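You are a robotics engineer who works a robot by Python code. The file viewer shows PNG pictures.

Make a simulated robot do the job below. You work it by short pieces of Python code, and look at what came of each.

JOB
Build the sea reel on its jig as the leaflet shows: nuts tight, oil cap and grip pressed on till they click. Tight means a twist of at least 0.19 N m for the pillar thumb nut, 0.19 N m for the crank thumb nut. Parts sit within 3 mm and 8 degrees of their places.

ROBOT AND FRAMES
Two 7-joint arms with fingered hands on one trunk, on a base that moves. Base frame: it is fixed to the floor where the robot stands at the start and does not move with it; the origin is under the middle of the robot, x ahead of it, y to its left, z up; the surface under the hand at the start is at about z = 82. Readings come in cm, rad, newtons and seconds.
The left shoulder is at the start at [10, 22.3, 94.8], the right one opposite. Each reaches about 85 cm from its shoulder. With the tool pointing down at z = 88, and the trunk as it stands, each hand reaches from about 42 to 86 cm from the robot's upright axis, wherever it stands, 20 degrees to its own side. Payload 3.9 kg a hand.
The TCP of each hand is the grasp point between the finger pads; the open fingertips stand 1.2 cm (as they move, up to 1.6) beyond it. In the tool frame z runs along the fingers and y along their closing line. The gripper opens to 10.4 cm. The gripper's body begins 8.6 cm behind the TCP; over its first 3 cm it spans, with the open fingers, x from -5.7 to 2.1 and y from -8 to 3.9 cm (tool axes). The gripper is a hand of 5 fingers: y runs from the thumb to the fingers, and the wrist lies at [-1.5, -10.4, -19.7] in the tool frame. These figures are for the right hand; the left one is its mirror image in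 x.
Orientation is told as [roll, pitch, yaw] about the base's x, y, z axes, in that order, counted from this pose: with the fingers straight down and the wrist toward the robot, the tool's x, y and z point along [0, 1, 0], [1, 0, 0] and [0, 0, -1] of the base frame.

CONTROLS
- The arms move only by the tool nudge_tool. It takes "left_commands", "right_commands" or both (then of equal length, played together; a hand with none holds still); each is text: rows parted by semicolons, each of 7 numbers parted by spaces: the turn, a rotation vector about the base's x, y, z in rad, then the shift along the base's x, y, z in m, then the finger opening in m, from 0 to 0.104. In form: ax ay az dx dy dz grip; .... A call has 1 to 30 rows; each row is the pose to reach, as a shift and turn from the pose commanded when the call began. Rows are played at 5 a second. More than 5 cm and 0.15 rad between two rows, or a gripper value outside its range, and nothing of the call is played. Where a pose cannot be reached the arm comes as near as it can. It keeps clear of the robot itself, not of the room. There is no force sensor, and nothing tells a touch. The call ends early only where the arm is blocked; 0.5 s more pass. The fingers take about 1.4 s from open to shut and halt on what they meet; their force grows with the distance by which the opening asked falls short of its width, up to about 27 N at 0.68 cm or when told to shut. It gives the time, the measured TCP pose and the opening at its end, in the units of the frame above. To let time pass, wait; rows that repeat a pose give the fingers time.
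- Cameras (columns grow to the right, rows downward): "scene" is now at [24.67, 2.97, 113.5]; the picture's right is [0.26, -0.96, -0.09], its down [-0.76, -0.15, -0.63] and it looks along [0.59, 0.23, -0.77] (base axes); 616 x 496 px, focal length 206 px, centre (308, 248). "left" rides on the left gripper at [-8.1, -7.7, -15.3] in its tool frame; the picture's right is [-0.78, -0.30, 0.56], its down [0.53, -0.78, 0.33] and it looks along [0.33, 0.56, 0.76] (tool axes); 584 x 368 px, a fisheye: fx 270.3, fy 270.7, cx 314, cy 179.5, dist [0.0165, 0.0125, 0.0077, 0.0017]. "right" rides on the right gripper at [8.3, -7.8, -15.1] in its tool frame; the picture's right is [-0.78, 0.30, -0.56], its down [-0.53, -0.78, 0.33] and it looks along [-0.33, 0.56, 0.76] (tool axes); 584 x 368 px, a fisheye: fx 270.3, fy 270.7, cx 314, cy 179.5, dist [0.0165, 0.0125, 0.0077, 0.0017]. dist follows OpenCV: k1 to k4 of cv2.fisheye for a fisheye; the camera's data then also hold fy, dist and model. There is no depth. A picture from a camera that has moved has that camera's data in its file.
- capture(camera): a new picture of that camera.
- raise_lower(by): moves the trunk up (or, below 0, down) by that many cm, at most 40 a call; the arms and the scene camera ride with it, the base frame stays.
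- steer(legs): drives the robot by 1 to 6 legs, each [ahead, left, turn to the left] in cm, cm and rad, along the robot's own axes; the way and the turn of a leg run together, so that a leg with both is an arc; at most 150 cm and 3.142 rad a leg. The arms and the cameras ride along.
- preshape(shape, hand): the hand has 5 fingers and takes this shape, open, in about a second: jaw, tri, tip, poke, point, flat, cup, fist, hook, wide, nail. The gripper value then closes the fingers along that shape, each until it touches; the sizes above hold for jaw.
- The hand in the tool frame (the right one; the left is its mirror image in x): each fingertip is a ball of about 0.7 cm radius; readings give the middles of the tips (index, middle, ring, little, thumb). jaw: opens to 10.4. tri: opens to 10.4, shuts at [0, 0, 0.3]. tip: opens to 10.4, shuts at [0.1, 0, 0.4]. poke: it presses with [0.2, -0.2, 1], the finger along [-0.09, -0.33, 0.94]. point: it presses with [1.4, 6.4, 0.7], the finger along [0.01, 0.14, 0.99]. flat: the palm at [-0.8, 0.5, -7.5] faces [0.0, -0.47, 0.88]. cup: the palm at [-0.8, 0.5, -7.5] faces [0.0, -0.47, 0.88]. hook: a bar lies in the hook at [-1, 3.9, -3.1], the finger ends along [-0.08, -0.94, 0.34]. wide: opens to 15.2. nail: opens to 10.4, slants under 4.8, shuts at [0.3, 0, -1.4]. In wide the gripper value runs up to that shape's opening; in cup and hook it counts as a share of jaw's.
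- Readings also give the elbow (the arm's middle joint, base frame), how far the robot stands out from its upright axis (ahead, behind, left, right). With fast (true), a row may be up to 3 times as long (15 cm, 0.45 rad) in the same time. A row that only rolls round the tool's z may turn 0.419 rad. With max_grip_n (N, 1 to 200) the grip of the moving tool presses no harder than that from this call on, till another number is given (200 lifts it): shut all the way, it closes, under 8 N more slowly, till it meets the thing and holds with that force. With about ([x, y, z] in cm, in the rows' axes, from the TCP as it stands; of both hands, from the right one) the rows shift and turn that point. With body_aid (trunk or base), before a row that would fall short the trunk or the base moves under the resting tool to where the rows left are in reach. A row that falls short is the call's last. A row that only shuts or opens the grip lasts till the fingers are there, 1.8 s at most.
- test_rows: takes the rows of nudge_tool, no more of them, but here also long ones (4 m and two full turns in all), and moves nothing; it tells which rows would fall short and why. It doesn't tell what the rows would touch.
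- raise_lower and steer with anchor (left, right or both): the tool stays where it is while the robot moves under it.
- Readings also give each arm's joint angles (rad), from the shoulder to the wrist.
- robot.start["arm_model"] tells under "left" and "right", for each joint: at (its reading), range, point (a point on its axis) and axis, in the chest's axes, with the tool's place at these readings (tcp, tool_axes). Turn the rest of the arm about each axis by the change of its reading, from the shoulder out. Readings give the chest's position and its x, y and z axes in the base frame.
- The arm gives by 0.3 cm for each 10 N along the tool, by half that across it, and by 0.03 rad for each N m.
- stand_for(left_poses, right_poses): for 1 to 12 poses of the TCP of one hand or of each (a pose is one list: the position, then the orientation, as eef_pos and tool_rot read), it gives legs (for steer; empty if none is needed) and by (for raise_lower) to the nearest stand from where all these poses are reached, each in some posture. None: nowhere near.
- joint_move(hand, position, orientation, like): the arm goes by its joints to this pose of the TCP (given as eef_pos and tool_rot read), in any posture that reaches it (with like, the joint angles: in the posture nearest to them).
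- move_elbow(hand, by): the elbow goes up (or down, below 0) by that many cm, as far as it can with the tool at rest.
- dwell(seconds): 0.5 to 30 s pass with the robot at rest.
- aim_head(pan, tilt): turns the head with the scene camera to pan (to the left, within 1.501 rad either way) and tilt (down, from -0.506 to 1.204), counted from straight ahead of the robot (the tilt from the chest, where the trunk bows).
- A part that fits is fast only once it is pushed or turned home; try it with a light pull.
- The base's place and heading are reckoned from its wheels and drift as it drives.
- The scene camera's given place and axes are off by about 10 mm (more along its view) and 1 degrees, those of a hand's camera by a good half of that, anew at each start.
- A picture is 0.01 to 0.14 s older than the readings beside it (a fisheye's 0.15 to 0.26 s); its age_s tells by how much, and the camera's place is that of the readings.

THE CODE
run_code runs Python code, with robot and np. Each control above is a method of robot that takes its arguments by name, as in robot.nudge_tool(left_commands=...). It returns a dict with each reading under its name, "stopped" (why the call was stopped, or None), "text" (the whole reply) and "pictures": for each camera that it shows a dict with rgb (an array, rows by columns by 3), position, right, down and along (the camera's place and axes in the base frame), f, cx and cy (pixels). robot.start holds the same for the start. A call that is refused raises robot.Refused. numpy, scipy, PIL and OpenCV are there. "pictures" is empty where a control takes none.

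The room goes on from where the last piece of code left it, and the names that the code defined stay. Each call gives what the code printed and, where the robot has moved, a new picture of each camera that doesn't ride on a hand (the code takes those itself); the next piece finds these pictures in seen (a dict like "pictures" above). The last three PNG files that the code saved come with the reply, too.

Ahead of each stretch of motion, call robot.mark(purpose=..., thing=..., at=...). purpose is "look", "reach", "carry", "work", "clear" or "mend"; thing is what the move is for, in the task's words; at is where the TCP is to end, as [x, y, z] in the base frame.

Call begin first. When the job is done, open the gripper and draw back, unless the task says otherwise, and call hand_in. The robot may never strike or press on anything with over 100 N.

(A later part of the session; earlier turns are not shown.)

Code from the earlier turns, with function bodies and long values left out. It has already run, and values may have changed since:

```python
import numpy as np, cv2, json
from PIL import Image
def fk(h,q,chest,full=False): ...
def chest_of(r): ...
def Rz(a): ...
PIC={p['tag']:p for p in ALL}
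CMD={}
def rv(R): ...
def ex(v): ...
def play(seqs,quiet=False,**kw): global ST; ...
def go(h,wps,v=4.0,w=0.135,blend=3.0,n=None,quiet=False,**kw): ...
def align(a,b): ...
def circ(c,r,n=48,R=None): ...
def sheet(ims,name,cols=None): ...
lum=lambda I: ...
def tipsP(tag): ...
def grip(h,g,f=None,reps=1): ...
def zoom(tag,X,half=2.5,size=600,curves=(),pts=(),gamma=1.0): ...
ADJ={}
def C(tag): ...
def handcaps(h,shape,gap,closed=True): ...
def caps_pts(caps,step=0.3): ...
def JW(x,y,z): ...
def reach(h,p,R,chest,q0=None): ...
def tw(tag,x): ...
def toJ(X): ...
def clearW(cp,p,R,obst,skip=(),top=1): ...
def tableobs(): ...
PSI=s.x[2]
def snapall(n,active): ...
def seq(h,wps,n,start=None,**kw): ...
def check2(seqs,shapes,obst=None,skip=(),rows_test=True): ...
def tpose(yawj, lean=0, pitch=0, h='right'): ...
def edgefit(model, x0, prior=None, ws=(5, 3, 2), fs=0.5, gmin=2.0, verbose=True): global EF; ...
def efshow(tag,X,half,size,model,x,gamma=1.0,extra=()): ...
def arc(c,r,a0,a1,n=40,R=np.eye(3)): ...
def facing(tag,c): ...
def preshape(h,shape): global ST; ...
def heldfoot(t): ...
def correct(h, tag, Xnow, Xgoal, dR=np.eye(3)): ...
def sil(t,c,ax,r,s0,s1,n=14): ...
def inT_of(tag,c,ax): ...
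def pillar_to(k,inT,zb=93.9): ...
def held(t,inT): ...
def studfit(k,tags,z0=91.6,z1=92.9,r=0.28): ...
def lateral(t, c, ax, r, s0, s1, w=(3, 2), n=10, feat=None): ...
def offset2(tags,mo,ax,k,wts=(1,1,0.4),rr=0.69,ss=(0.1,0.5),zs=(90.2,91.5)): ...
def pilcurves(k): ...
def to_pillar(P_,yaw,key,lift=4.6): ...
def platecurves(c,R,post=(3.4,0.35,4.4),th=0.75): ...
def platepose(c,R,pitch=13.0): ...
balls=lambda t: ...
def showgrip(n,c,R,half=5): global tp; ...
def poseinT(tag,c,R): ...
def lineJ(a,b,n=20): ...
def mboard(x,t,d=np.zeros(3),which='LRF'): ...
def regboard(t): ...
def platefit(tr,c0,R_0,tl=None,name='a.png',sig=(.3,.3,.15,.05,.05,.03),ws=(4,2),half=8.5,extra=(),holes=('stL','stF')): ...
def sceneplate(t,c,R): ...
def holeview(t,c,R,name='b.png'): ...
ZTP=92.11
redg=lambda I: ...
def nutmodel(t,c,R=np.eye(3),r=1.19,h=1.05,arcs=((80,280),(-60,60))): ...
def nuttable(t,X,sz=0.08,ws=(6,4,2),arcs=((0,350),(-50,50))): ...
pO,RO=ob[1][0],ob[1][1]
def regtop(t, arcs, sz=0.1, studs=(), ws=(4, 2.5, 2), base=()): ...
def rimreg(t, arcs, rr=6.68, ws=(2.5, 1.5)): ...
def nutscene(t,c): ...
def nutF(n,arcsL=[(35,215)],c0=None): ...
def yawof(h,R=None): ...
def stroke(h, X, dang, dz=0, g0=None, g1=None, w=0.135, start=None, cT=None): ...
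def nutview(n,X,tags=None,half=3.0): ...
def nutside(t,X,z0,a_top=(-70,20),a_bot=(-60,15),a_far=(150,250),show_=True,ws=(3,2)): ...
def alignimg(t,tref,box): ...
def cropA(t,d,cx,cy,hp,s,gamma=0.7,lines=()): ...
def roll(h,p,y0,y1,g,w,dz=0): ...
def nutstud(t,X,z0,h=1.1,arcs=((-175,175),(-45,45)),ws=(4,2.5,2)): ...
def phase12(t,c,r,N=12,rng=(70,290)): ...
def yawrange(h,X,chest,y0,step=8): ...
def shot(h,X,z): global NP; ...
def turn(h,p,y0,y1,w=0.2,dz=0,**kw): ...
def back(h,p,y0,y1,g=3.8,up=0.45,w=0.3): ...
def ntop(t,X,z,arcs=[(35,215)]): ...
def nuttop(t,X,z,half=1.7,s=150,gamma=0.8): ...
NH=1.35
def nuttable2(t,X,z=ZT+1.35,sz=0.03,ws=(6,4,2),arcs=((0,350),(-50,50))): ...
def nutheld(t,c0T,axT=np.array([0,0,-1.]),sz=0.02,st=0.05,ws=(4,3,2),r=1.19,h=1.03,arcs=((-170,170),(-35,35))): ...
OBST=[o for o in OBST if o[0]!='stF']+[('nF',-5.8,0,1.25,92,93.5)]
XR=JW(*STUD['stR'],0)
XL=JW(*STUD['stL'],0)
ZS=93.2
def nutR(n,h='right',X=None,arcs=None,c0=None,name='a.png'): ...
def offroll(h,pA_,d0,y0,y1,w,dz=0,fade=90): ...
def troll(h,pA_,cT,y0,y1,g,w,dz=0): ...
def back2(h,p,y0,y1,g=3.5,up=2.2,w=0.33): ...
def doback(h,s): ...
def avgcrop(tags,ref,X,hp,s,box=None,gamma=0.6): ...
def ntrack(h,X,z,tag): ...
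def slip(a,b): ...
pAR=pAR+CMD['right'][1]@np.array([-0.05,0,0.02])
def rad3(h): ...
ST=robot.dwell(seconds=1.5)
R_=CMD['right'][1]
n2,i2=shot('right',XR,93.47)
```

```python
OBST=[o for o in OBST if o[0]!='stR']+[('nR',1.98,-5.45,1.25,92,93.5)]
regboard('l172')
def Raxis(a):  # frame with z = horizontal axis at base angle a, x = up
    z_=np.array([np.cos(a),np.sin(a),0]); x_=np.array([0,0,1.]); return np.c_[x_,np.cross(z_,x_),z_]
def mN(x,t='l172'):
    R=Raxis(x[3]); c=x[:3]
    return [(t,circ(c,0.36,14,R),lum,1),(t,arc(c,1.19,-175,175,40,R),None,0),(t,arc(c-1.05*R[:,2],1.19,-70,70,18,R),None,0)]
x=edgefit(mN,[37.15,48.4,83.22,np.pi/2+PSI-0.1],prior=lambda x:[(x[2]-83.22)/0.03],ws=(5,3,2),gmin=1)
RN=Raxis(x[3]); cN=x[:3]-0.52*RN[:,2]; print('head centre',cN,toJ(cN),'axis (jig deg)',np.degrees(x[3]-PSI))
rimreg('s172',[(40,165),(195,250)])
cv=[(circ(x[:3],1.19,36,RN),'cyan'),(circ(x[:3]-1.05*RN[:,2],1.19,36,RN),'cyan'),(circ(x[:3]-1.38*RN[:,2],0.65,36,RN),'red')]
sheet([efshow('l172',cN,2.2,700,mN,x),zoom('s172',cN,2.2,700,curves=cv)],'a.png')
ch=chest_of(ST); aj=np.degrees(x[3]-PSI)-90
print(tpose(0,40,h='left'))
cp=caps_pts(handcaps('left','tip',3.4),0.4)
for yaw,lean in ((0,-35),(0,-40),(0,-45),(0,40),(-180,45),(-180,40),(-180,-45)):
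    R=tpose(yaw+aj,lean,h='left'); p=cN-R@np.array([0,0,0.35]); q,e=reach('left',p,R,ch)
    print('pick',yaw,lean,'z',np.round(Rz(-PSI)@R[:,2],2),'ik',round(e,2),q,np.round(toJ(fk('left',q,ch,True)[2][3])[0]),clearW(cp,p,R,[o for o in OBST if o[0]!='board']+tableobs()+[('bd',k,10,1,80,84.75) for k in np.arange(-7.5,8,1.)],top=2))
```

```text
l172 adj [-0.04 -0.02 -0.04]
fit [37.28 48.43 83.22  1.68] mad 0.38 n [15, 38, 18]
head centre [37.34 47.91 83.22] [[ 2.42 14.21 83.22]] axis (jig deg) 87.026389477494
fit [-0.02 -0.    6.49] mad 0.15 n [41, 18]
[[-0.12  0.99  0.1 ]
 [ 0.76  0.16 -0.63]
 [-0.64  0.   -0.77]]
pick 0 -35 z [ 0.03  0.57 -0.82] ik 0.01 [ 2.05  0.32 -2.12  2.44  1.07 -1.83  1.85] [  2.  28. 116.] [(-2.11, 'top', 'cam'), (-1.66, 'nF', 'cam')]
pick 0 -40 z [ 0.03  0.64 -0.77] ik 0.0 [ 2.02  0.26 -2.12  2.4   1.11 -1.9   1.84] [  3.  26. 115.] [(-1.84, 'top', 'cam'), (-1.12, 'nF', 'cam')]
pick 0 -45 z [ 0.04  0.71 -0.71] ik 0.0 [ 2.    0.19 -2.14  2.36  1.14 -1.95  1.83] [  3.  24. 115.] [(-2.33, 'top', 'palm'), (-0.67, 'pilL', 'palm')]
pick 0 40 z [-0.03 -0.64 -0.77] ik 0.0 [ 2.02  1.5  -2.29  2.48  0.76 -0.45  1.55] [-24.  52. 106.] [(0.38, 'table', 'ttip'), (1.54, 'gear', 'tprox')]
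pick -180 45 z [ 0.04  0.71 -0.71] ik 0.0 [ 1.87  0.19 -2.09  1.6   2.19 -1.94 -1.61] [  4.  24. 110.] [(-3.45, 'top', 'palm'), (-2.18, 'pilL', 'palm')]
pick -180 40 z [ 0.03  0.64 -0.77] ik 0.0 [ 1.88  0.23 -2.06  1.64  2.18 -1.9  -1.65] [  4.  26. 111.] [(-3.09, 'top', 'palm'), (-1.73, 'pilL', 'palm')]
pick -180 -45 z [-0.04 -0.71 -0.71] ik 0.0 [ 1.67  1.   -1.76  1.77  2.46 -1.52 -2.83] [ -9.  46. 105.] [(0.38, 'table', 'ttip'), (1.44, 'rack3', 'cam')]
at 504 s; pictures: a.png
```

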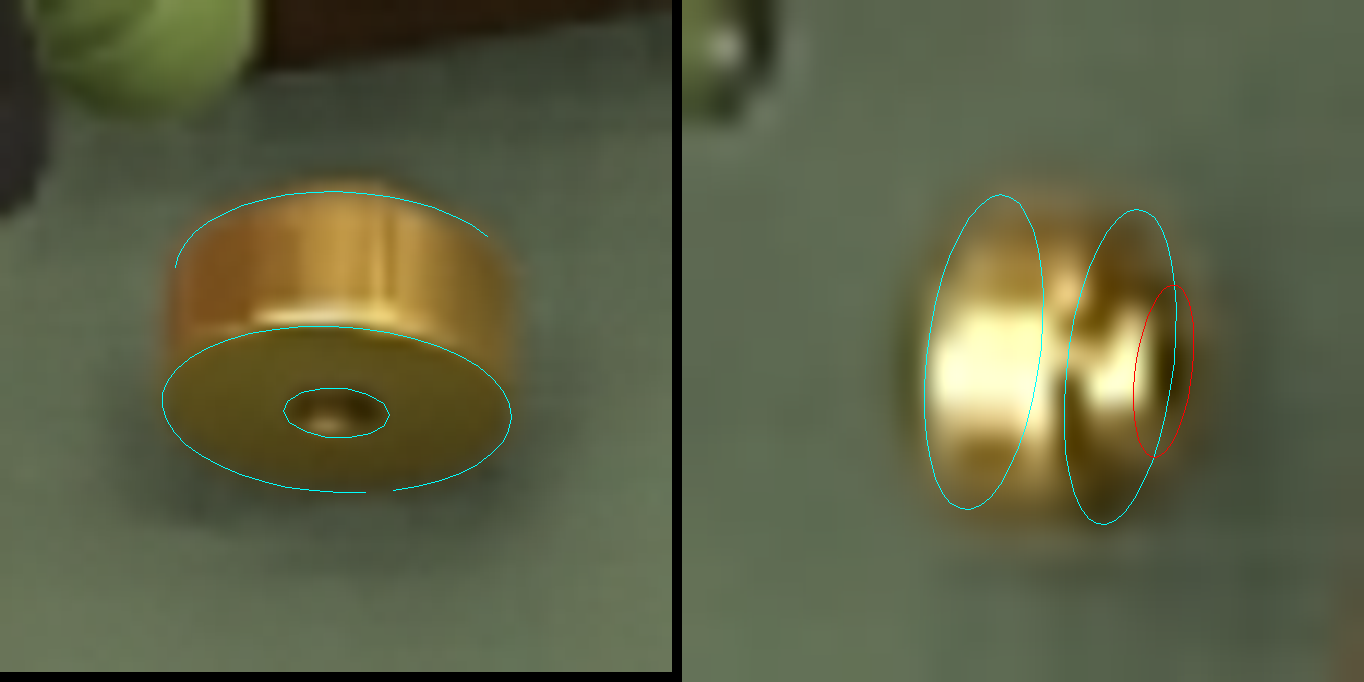

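```python
BD=[('bd',k,10,1,80,84.75) for k in np.arange(-7.5,8,1.)]+[('bd',k,-10,1,80,84.75) for k in np.arange(-7.5,8,1.)]+[('bd',s_*7.5,k,1,80,84.75) for k in np.arange(-10,10.5,1.) for s_ in(-1,1)]+[('bd',0,0,8.5,80,84.75)]
OBST=[o for o in OBST if o[0] not in('board','bd')]+BD
pcT=np.array([0,-0.05,0.35])
RP_=tpose(-180+aj,-40,h='left'); pP=cN-RP_@pcT
pre=pP+np.array([0,1.0,2.6])
print(clearW(caps_pts(handcaps('left','tip',10.4),0.5),*CMD['left'],OBST+tableobs(),top=2))
sL=seq('left',[(pP+[0,3,6.5],tpose(-140,-20,h='left'),4.5),(pre,RP_,3.6)],None,start=(CMD['left'][0],CMD['left'][1],10.4),w=0.14)
p0,R_0=CMD['right']
sR=seq('right',[(JW(3,-9,99),),(JW(7,-14,93),RO),(pO,RO)],len(sL),v=3)
check2({'left':sL+[(pP,RP_,3.6)],'right':sR},{'left':('tip',5),'right':('tri',3.3)})
axT=RP_.T@RN[:,2]; print('nut axis in tool',axT)
for yaw in (-70,-50,-30,-10):
    R=tpose(yaw,50,h='left'); R=align(R@axT,np.array([0,0,1.]))@R; p=XL+[0,0,93.48]-R@pcT; q,e=reach('left',p,R,ch)
    print(yaw,round(e,2),q,[clearW(caps_pts(handcaps('left','tip',g),0.4),p,R,OBST,('stL',),top=2) for g in (2.3,3.4)])
```

```text
[(2.75, 'gear', 'ttip'), (3.63, 'top', 'itip')]
18 rows {'left': (0.38, 'table', 'ttip', 17), 'right': (1.94, 'post', 'mmid', 0), 'both': (15.1, 0)}
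every row is in reach
nut axis in tool [-0.77 -0.   -0.64]
-70 0.01 [ 2.01  0.84 -2.01  1.81  2.81 -1.04 -0.46] [[(0.65, 'top', 'itip'), (1.51, 'pilL', 'ttip')], [(0.65, 'top', 'itip'), (1.79, 'post', 'imid')]]
-50 0.01 [ 2.1   1.02 -2.08  2.05  2.69 -0.71 -0.21] [[(0.59, 'top', 'ttip'), (1.51, 'pilL', 'ttip')], [(0.65, 'top', 'itip'), (1.83, 'pilL', 'ttip')]]
-30 0.0 [ 2.31  1.14 -2.31  2.29  2.37 -0.35  0.26] [[(0.57, 'top', 'ttip'), (1.51, 'pilL', 'ttip')], [(0.57, 'top', 'ttip'), (1.83, 'pilL', 'ttip')]]
-10 0.77 [ 0.99  1.22 -0.83  2.48  1.27 -0.77  1.35] [[(0.57, 'top', 'ttip'), (1.51, 'pilL', 'ttip')], [(0.57, 'top', 'ttip'), (1.83, 'pilL', 'ttip')]]
at 504 s; pictures: scene
```

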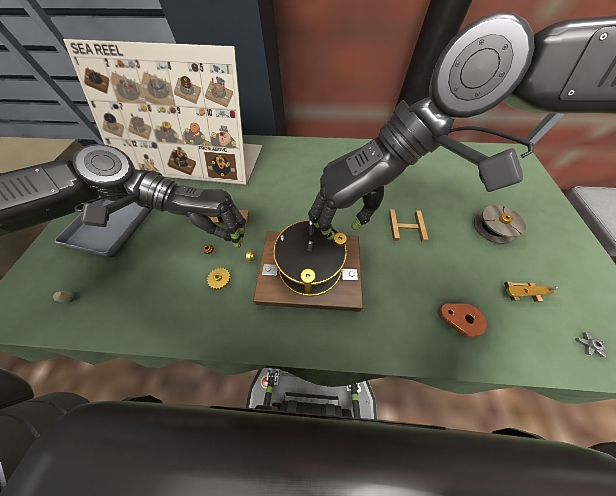

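```python
robot.mark(purpose='mend',thing='pillar thumb nut',at=[float(x) for x in pre])
preshape('left','tip')
play({'left':sL,'right':sR},max_grip_n=5)
snapall(173,'left'); NP=174
print(ST['left_fingertips'])
sheet([Image.fromarray(PIC[t]['rgb']).resize((1168,736)) for t in ('l173','r173')],'a.png',1)
```

```text
left tip 504.7 [ 0.09 -0.15  0.04] 9.6 [[-0.09, 5.62, 0.27], [0.93, -0.68, -4.43], [2.54, -0.6, -5.9], [3.63, -0.71, -6.53], [0.02, -5.53, 0.38]]
left t=509.4 pos [37.32 49.06 86.14] err [ 0.06 -0.07  0.06] rerr [ 0.12  0.07 -0.06] gap 3.74
right t=509.4 pos [46.56 22.13 88.3 ] err [-0.07  0.09 -0.07] rerr [-0.16 -0.    0.03] gap 3.21
[[0.03, 2.55, 0.41], [0.87, -0.44, -4.74], [2.46, -0.71, -5.54], [3.59, -0.79, -6.14], [0.0, -2.59, 0.32]]
at 509 s; pictures: scene, a.png
```

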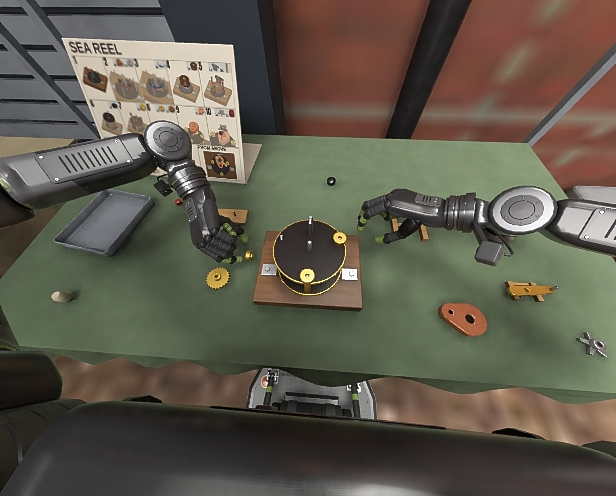

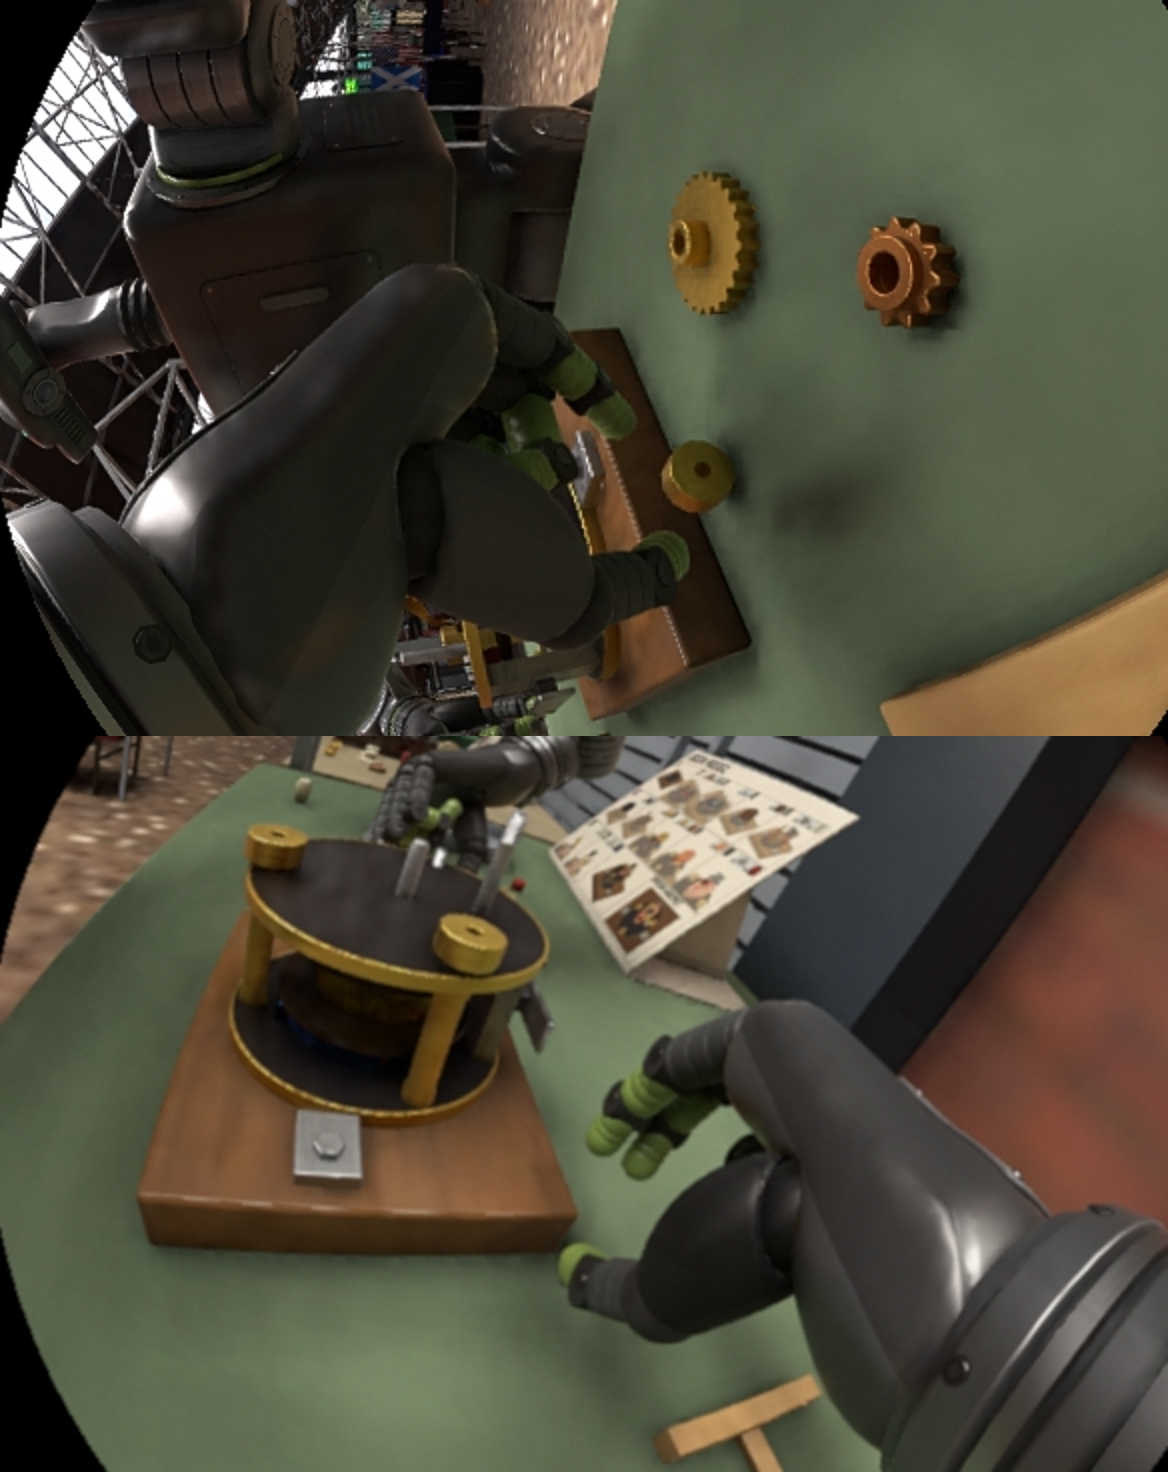

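```python
x0=x.copy()
def fitN(t,ws=(4,3,2)):
    m=lambda y:mN(np.r_[y,x0[3]],t)[:2]
    ADJ.pop(t,None); v=C(t)['position']-x0[:3]; v/=np.linalg.norm(v)
    y=edgefit(m,x0[:3],prior=lambda y:np.r_[(y-x0[:3])/0.3,(y-x0[:3])@v/0.02],ws=ws,gmin=1)
    c=y-0.52*RN[:,2]; pm,Rm=PIC[t]['tool']; print(t,'shift',y-x0[:3],'centre in tool',Rm.T@(c-pm))
    return c,efshow(t,c,3.2,700,m,y)
c,i1=fitN('l173')
pm,Rm=PIC['l173']['tool']; p=CMD['left'][0]+(c-pm-Rm@pcT); print(p,pP)
robot.mark(purpose='mend',thing='pillar thumb nut',at=[float(x) for x in p])
go('left',[(p,RP_,3.5)],v=1.0,n=4)
snapall(174,'left'); NP=175; c,i2=fitN('l174'); print(ST['left_fingertips'])
rimreg('s174',[(40,320)]); tp=tipsP('l174')[[0,4]]
sheet([i1,i2,zoom('s174',cN,3.5,700,pts=[(tp,'red')])],'a.png')
```

```text
fit [37.32 48.5  83.07] mad 0.51 n [15, 35]
l173 shift [ 0.04  0.07 -0.14] centre in tool [-1.1   0.13  2.97]
[37.17 48.27 83.37] [37.26 48.13 83.48]
left t=510.6 pos [37.36 48.04 83.49] err [ 0.19 -0.23  0.12] rerr [ 0.12  0.07 -0.06] gap 3.6
fit [37.4  48.46 83.06] mad 0.55 n [15, 38]
l174 shift [ 0.12  0.03 -0.15] centre in tool [-0.08 -0.08  0.35]
[[0.01, 2.37, 0.37], [0.87, -0.44, -4.74], [2.46, -0.71, -5.54], [3.58, -0.82, -6.07], [0.0, -2.59, 0.32]]
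fit [ 0.01 -0.01  6.48] mad 0.14 n [82]
at 511 s; pictures: scene
```

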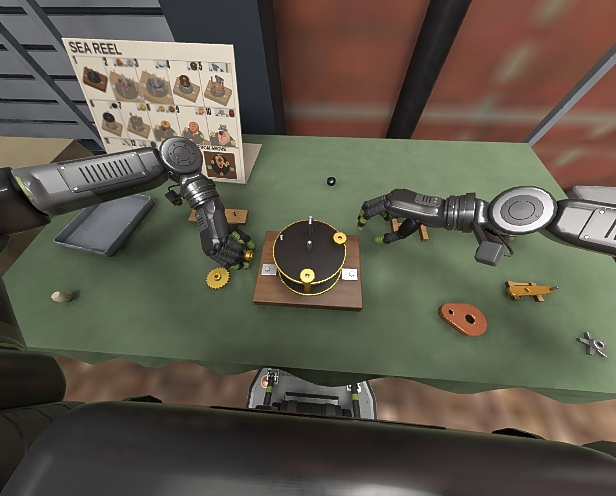

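View /workdir/runs/start0/a.png

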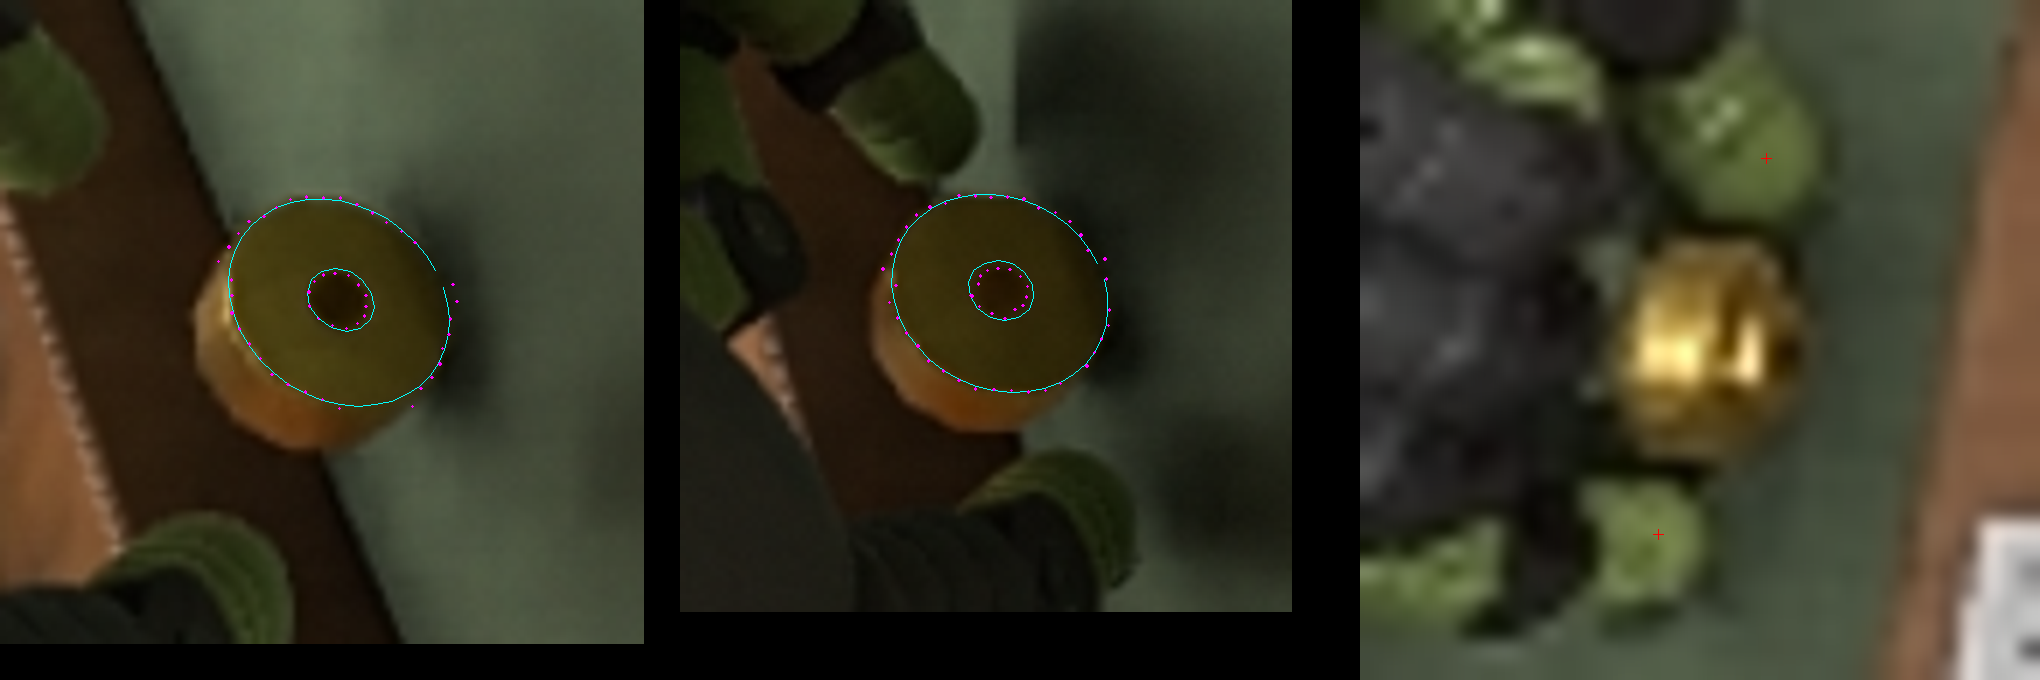

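```python
robot.mark(purpose='mend',thing='pillar thumb nut',at=[float(x) for x in CMD['left'][0]+[0,0,3]])
grip('left',0,5,3)
snapall(175,'left'); c,i1=fitN('l175')
tp=np.array(ST['left_fingertips'])[[0,4]]
if 3.3<tp[0,1]-tp[1,1]<3.85:
    p0,R_0=CMD['left']; play({'left':[(p0+[0,0.2*z,z],R_0,0) for z in (0.3,0.8,1.6,2.6)]})
snapall(176,'left'); NP=177; print(ST['left_fingertips'])
sheet([i1,zoom('l176',tw('l176',pcT),3.2,700),zoom('s176',tw('l176',pcT),3.5,700)],'b.png')
```

```text
left t=512.4 pos [37.37 48.05 83.52] err [ 0.2  -0.22  0.15] rerr [ 0.12  0.07 -0.06] gap 2.28
tips [0.03, 1.7, 0.39] [0.02, -1.76, 0.24]
fit [37.36 48.38 83.31] mad 0.68 n [6, 38]
l175 shift [ 0.08 -0.05  0.09] centre in tool [ 0.12 -0.04  0.24]
left t=513.6 pos [37.15 48.65 86.03] err [-0.02 -0.14  0.06] rerr [ 0.12  0.07 -0.06] gap 2.17
[[0.03, 1.7, 0.39], [0.8, -0.33, -5.72], [2.53, -0.66, -6.37], [3.65, -0.59, -6.85], [-0.18, -1.74, 0.37]]
at 514 s; pictures: scene
```

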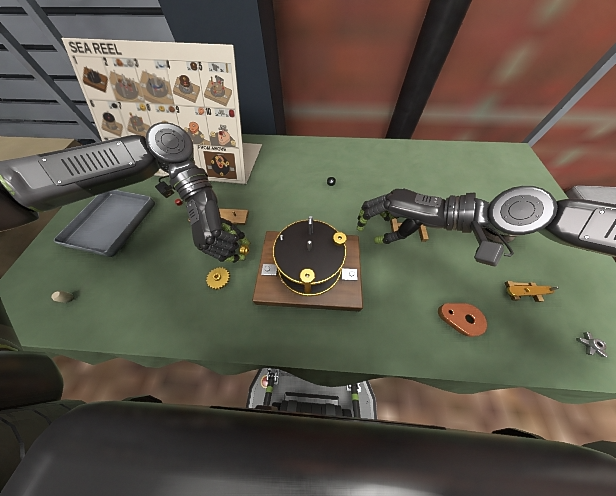

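View /workdir/runs/start0/b.png

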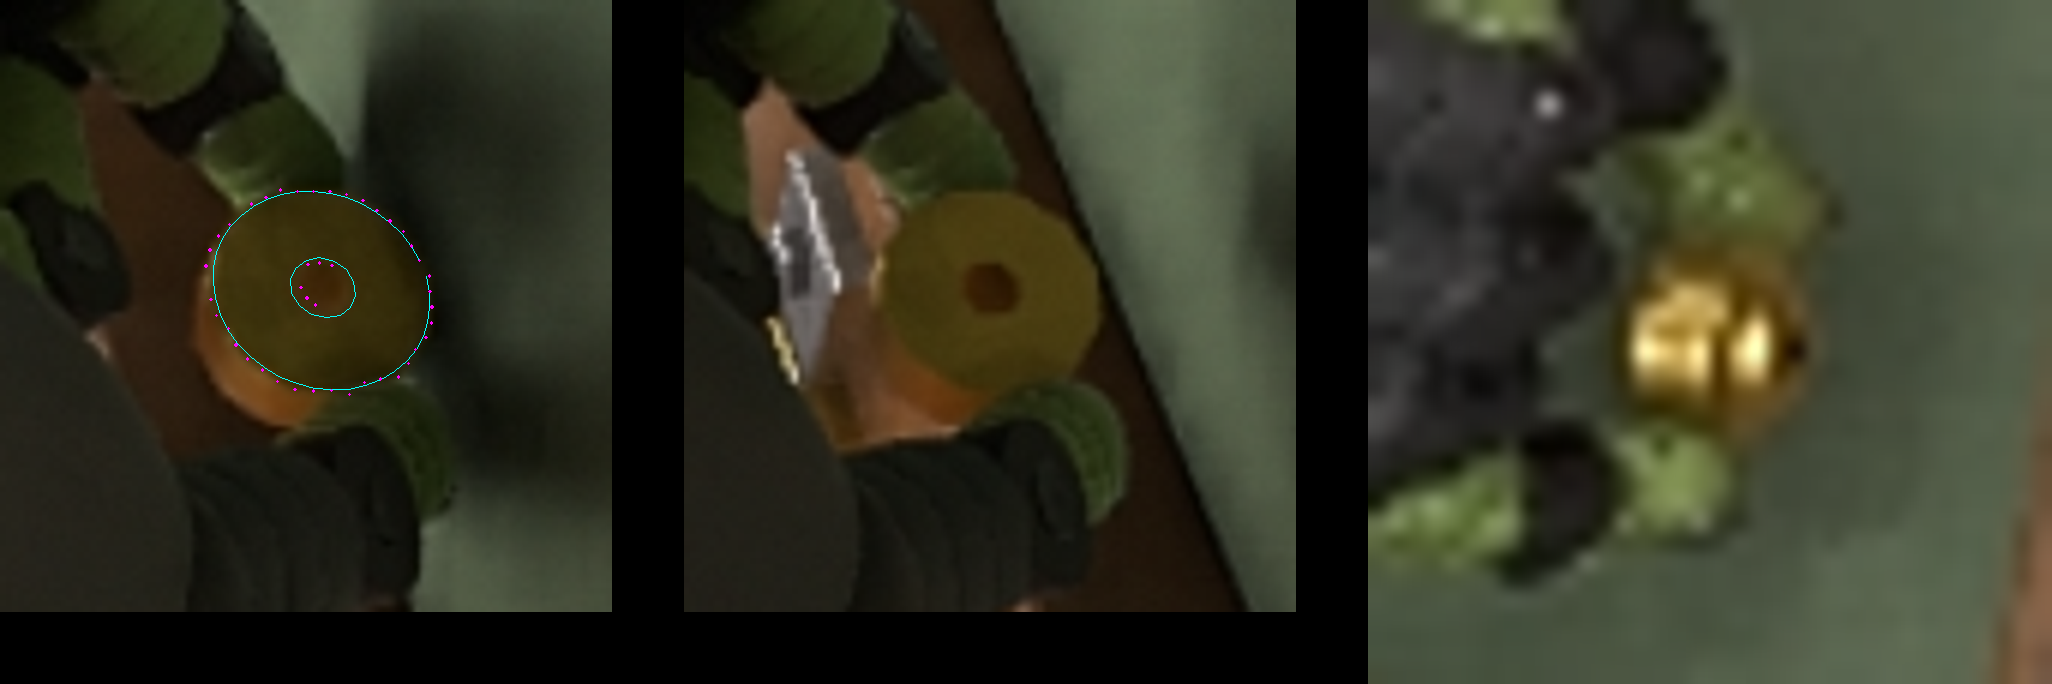

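```python
def nutheld2(t,c0T,axT,sv=0.02,st=0.08,ws=(4,3,2),r=1.2,h=1.03,arcs=((-170,170),(-35,35)),side=True):
    pm,Rm=PIC[t]['tool']; c0=tw(t,c0T); R_0=align(np.array([0,0,1.]),Rm@axT); v=C(t)['position']-c0; v/=np.linalg.norm(v)
    def m(x):
        c=c0+x[:3]; R=R_0@ex(np.r_[x[3:5],0]); d=R.T@(C(t)['position']-c); a=np.degrees(np.arctan2(d[1],d[0]))
        o=[(t,circ(c,0.34,16,R),lum,1),(t,arc(c,r,a+arcs[0][0],a+arcs[0][1],36,R),None,0)]
        if side: o.append((t,arc(c-h*R[:,2],r,a+arcs[1][0],a+arcs[1][1],14,R),None,0))
        return o
    x=edgefit(m,np.zeros(5),prior=lambda x:[x[0]/.3,x[1]/.3,x[2]/.3,x[:3]@v/sv,x[3]/st,x[4]/st],ws=ws,gmin=1,verbose=False)
    c=c0+x[:3]; ax=(R_0@ex(np.r_[x[3:5],0]))[:,2]; inT=inT_of(t,c,ax); print(t,'top in tool',inT[0],np.round(inT[1],3),'head centre',inT[0]-0.52*inT[1])
    return inT,efshow(t,c,2.5,600,m,x)
c0T=np.array([0.05,-0.04,0.28])+0.52*axT
inT0,i0=nutheld2('l174',np.array([-0.08,-0.08,0.35])+0.52*axT,axT)
inT1,i1=nutheld2('l175',c0T,axT); nutA,i2=nutheld2('l176',c0T,axT)
sheet([i0,i1,i2],'a.png')
```

```text
l174 top in tool [-0.47 -0.08  0.01] [-0.77  0.02 -0.64] head centre [-0.08 -0.09  0.34]
l175 top in tool [-0.26 -0.05 -0.1 ] [-0.76 -0.   -0.66] head centre [ 0.13 -0.05  0.24]
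l176 top in tool [-0.29 -0.06 -0.08] [-0.75 -0.01 -0.66] head centre [ 0.1  -0.05  0.26]
at 514 s; pictures: a.png
```

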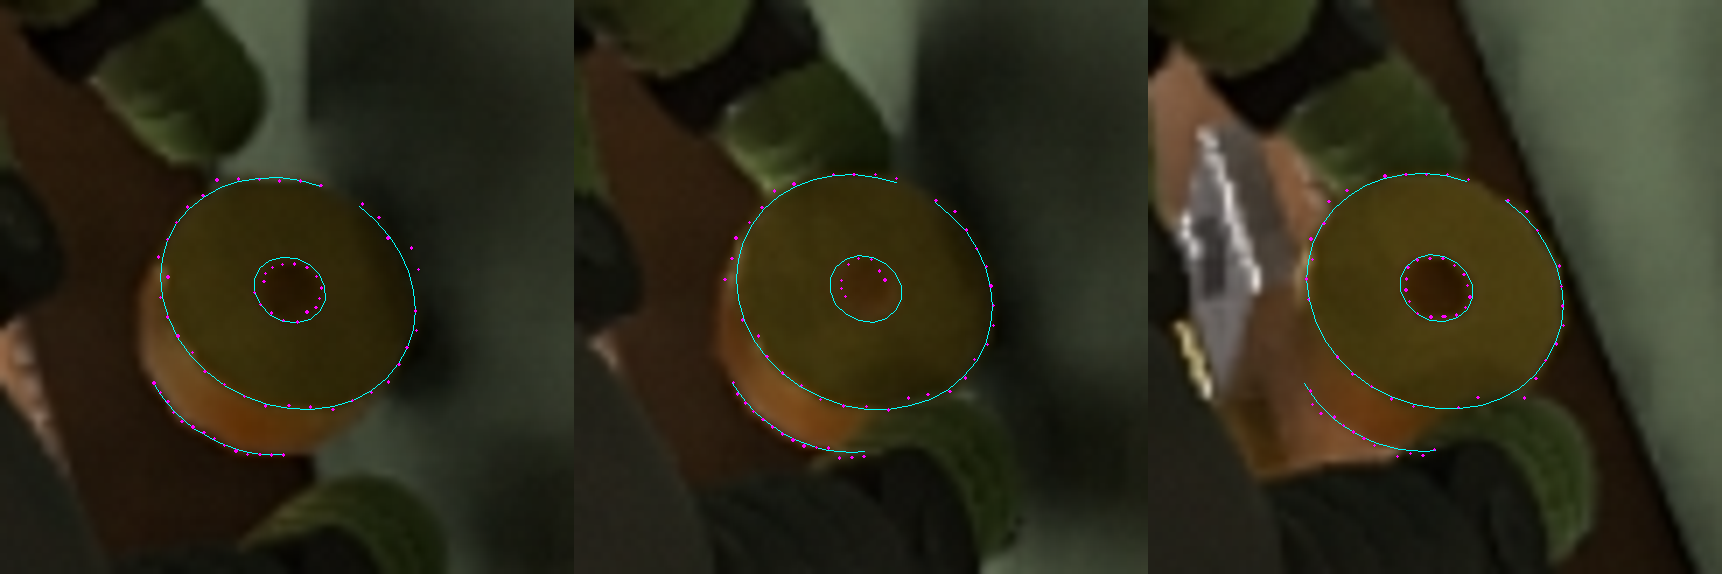

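```python
nutA=(np.array([-0.29,-0.05,-0.08]),np.array([-0.755,-0.005,-0.656])); nutA=(nutA[0],nutA[1]/np.linalg.norm(nutA[1]))
RL_=tpose(-55,49,h='left'); RL_=align(RL_@nutA[1],np.array([0,0,1.]))@RL_
pL_=XL+[0,0,ZS+0.7+NH]-RL_@nutA[0]
s=seq('left',[(JW(2.5,15,91),tpose(-160,-22,h='left')),(JW(2.3,12,97),tpose(-105,18,h='left')),(pL_+[0,0,1.5],RL_),(pL_,RL_)],None,v=2.5,w=0.13,blend=2.0)
check2({'left':s},{'left':('tip',2.2),'right':('tri',3.3)})
robot.mark(purpose='carry',thing='pillar thumb nut',at=[float(x) for x in pL_])
play({'left':s})
snapall(177,'left'); NP=178; print(ST['left_fingertips'])
sheet([Image.fromarray(PIC['l177']['rgb']).resize((1168,736))]+[zoom(t,XL+[0,0,94],3.5,736) for t in ('r177','s177')],'a.png')
```

```text
23 rows {'left': (1.35, 'stL', 'ttip', 22), 'right': (99,), 'both': (14.4, 22)}
every row is in reach
left t=518.7 pos [38.55 39.14 94.97] err [ 0.09 -0.11 -0.01] rerr [-0.27 -0.22  0.02] gap 2.03
[[0.03, 1.75, 0.4], [0.8, -0.33, -5.72], [2.52, -0.53, -6.39], [3.72, -0.61, -7.06], [-0.02, -1.76, 0.27]]
at 519 s; pictures: scene
```

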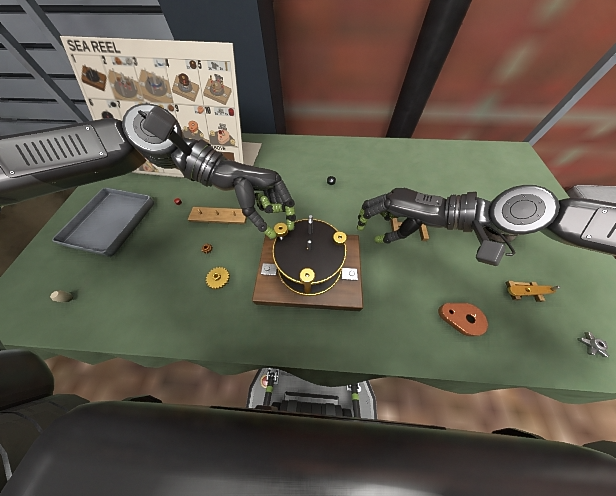

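View /workdir/runs/start0/a.png

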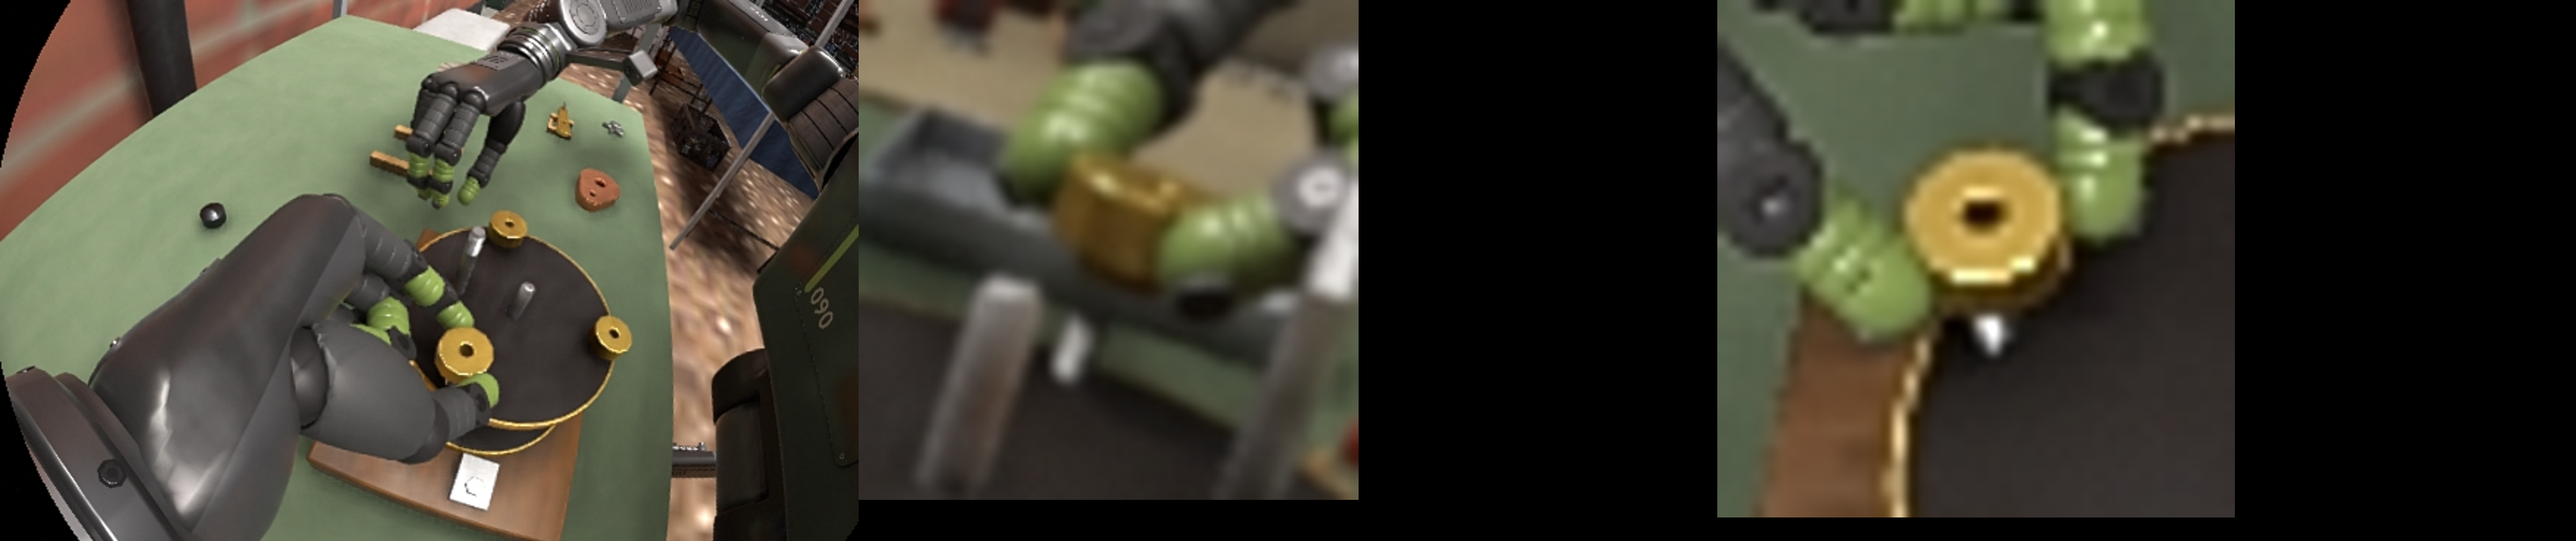

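```python
def nutL(n,inT=None,name='b.png'):
    inT=inT or nutA; tl,tr,ts='l%d'%n,'r%d'%n,'s%d'%n
    regtop(tl,[(118,166),(194,275)]); regtop(tr,[(-160,-90),(-50,-25)]); rimreg(ts,[(95,165),(195,275),(305,400)])
    c0,ax0=held(tl,inT); R_0=align(np.array([0,0,1.]),ax0)
    def m(x):
        c=c0+x[:3]; R=ex(np.r_[x[3:5],0])@R_0; al=facing(tl,c); as_=facing(ts,c); ar=facing(tr,c)
        return [(tl,circ(c,0.34,16,R),lum,1),(tl,arc(c,1.2,al+40,al+320,36,R),None,0),(tl,arc(c-1.03*R[:,2],1.2,al-50,al-10,8,R),None,0),(ts,arc(c,1.21,as_+100,as_+260,16,R),None,0),(ts,circ(c,0.35,10,R),lum,1)]
    x=edgefit(m,np.zeros(5),prior=lambda x:[x[0]/.3,x[1]/.3,x[2]/.2,x[3]/.05,x[4]/.05],ws=(3,2,1.5),gmin=1)
    c=c0+x[:3]; R=ex(np.r_[x[3:5],0])@R_0; ax=R[:,2]; print('top',toJ(c),'bottom',toJ(c-NH*ax),'axis',np.round(Rz(-PSI)@ax,3),'in tool',inT_of(tl,c,ax))
    cv=[(circ(XL+[0,0,ZTP],0.29),'red'),(circ(XL+[0,0,ZS],0.29),'red'),(circ(c,1.19,48,R),'cyan'),(circ(c-1.03*ax,1.19,48,R),'cyan'),(circ(c-NH*ax,0.65,48,R),'yellow')]
    sheet([zoom(t,XL+[0,0,93.8],2.6,660,curves=cv) for t in (tl,tr,ts)],name); return c,ax
c,ax=nutL(177)
```

```text
fit [-0.06 -0.06  0.03] mad 0.11 n [19, 28]
fit [-0.06 -0.03  0.01] mad 0.08 n [28, 10]
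fit [ 0.04 -0.01  6.46] mad 0.14 n [23, 26, 25]
fit [ 0.07 -0.05 -0.09 -0.    0.04] mad 0.39 n [17, 35, 7, 16, 11]
top [[ 2.09  5.22 95.2 ]] bottom [[ 2.04  5.22 93.85]] axis [0.04 0.   1.  ] in tool (array([-0.21,  0.03, -0.03]), array([-0.73,  0.02, -0.68]))
at 519 s; pictures: b.png
```

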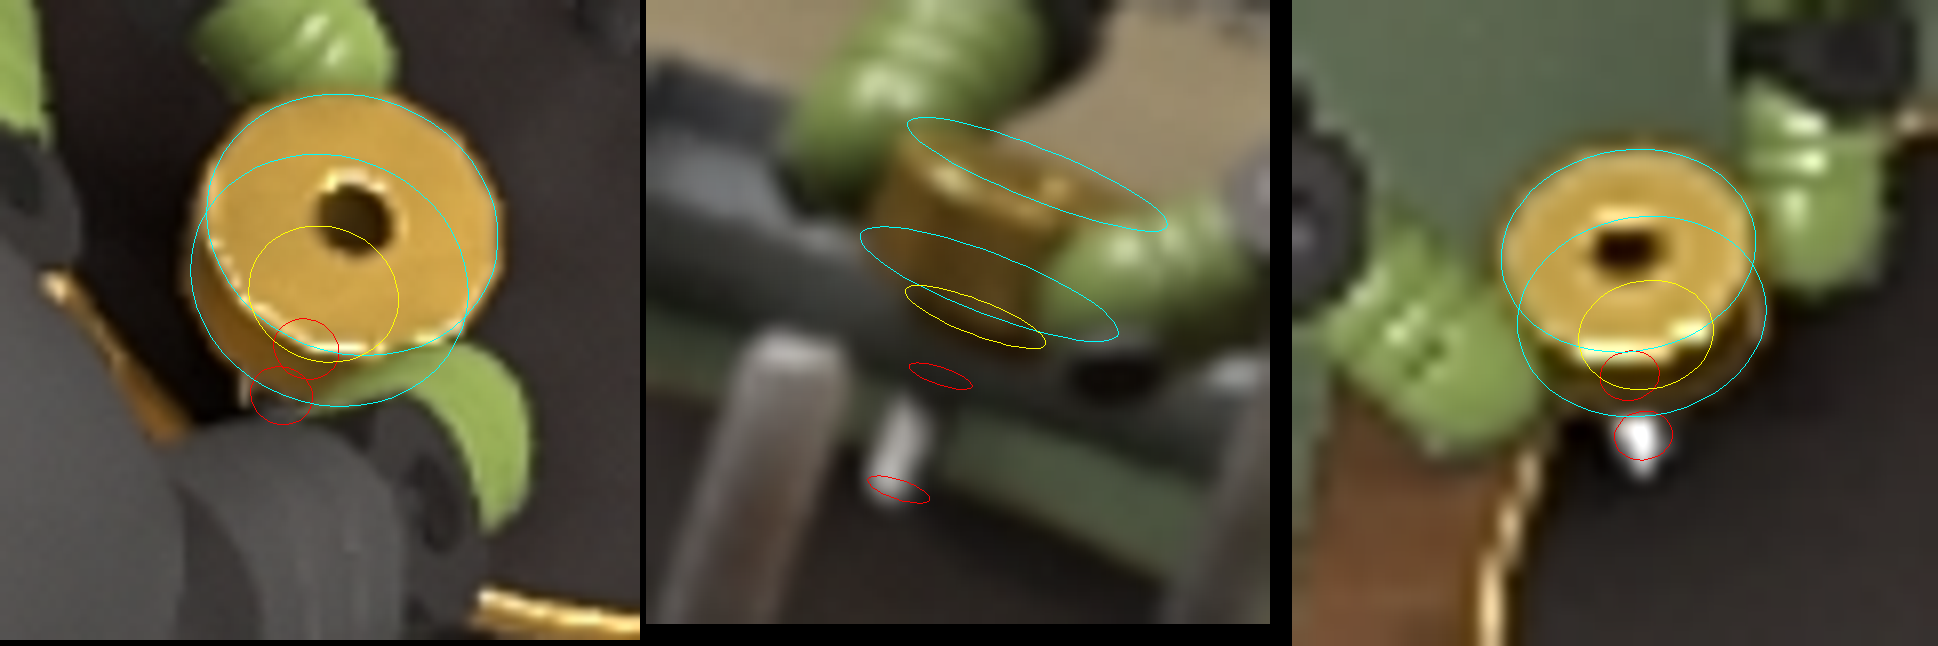

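```python
dR=align(ax*0.7+np.array([0,0,0.3]),np.array([0,0,1.])) if False else ex(0.7*rv(align(ax,np.array([0,0,1.]))))
p,R_=correct('left','l177',c-NH*ax,XL+[0,0,93.38],dR)
robot.mark(purpose='carry',thing='pillar thumb nut',at=[float(x) for x in p])
go('left',[(p,R_)],n=3)
snapall(178,'left'); NP=179
nutA=(np.array([-0.23,0.02,-0.04]),np.array([-0.735,0.01,-0.678]))
c,ax=nutL(178)
```

```text
left t=519.7 pos [38.42 39.44 94.45] err [ 0.09 -0.03 -0.06] rerr [ 0.24 -0.04 -0.03] gap 2.03
fit [ 0.03 -0.24  0.13] mad 0.14 n [19, 28]
fit [-0.06 -0.02  0.01] mad 0.08 n [28, 10]
fit [ 0.04 -0.01  6.46] mad 0.17 n [23, 26, 25]
fit [0.01 0.02 0.02 0.01 0.03] mad 0.32 n [17, 35, 8, 16, 11]
top [[ 2.05  5.35 94.77]] bottom [[ 2.02  5.37 93.42]] axis [ 0.03 -0.01  1.  ] in tool (array([-0.23,  0.02, -0.07]), array([-0.73,  0.03, -0.69]))
at 520 s; pictures: scene, b.png
```

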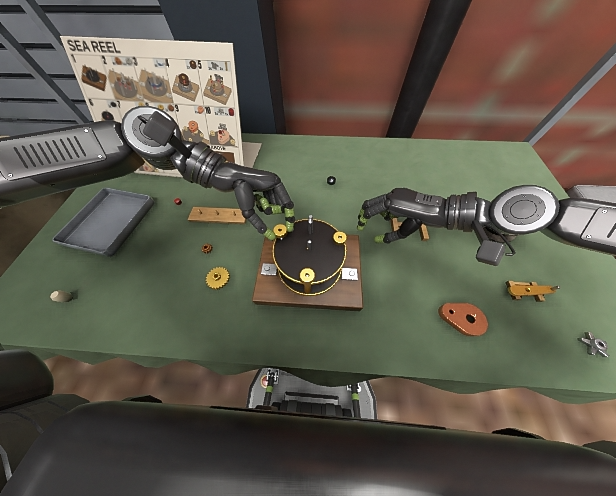

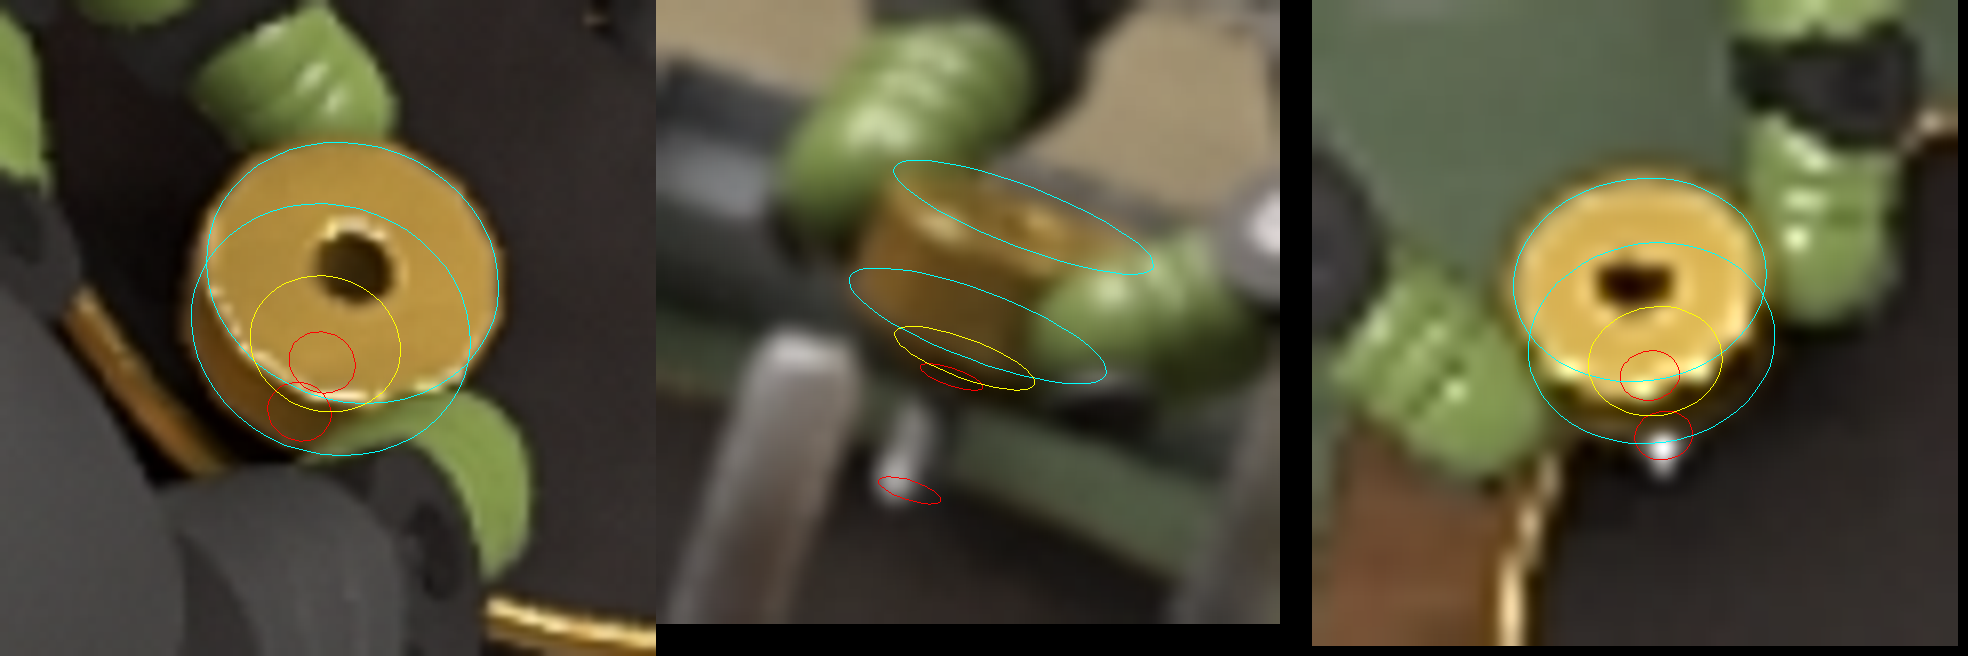

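```python
p=CMD['left'][0]+Rz(PSI)@np.array([-0.09,0.08,0]); R_=CMD['left'][1]
robot.mark(purpose='carry',thing='pillar thumb nut',at=[float(x) for x in p-[0,0,0.55]])
play({'left':[(p-[0,0,d],R_,0) for d in (0.05,0.16,0.3,0.43,0.55)]})
snapall(179,'left'); NP=180; print(ST['left_fingertips'])
c,ax=nutL(179)
```

```text
left t=521.0 pos [38.22 39.43 94.17] err [-0.01 -0.1   0.21] rerr [-0.08  0.13  0.02] gap 2.22
[[-0.15, 1.62, 0.47], [0.8, -0.33, -5.72], [2.52, -0.53, -6.39], [3.72, -0.61, -7.06], [-0.09, -1.9, 0.31]]
fit [ 0.06 -0.12 -0.  ] mad 0.10 n [19, 29]
fit [-0.07 -0.04  0.03] mad 0.08 n [28, 10]
fit [ 0.04 -0.01  6.46] mad 0.17 n [23, 26, 24]
fit [-0.01 -0.01  0.18 -0.    0.01] mad 0.36 n [17, 31, 8, 16, 11]
top [[ 1.89  5.51 94.47]] bottom [[ 1.87  5.51 93.12]] axis [0.02 0.   1.  ] in tool (array([-0.38,  0.02, -0.15]), array([-0.73,  0.02, -0.68]))
at 521 s; pictures: scene, b.png
```

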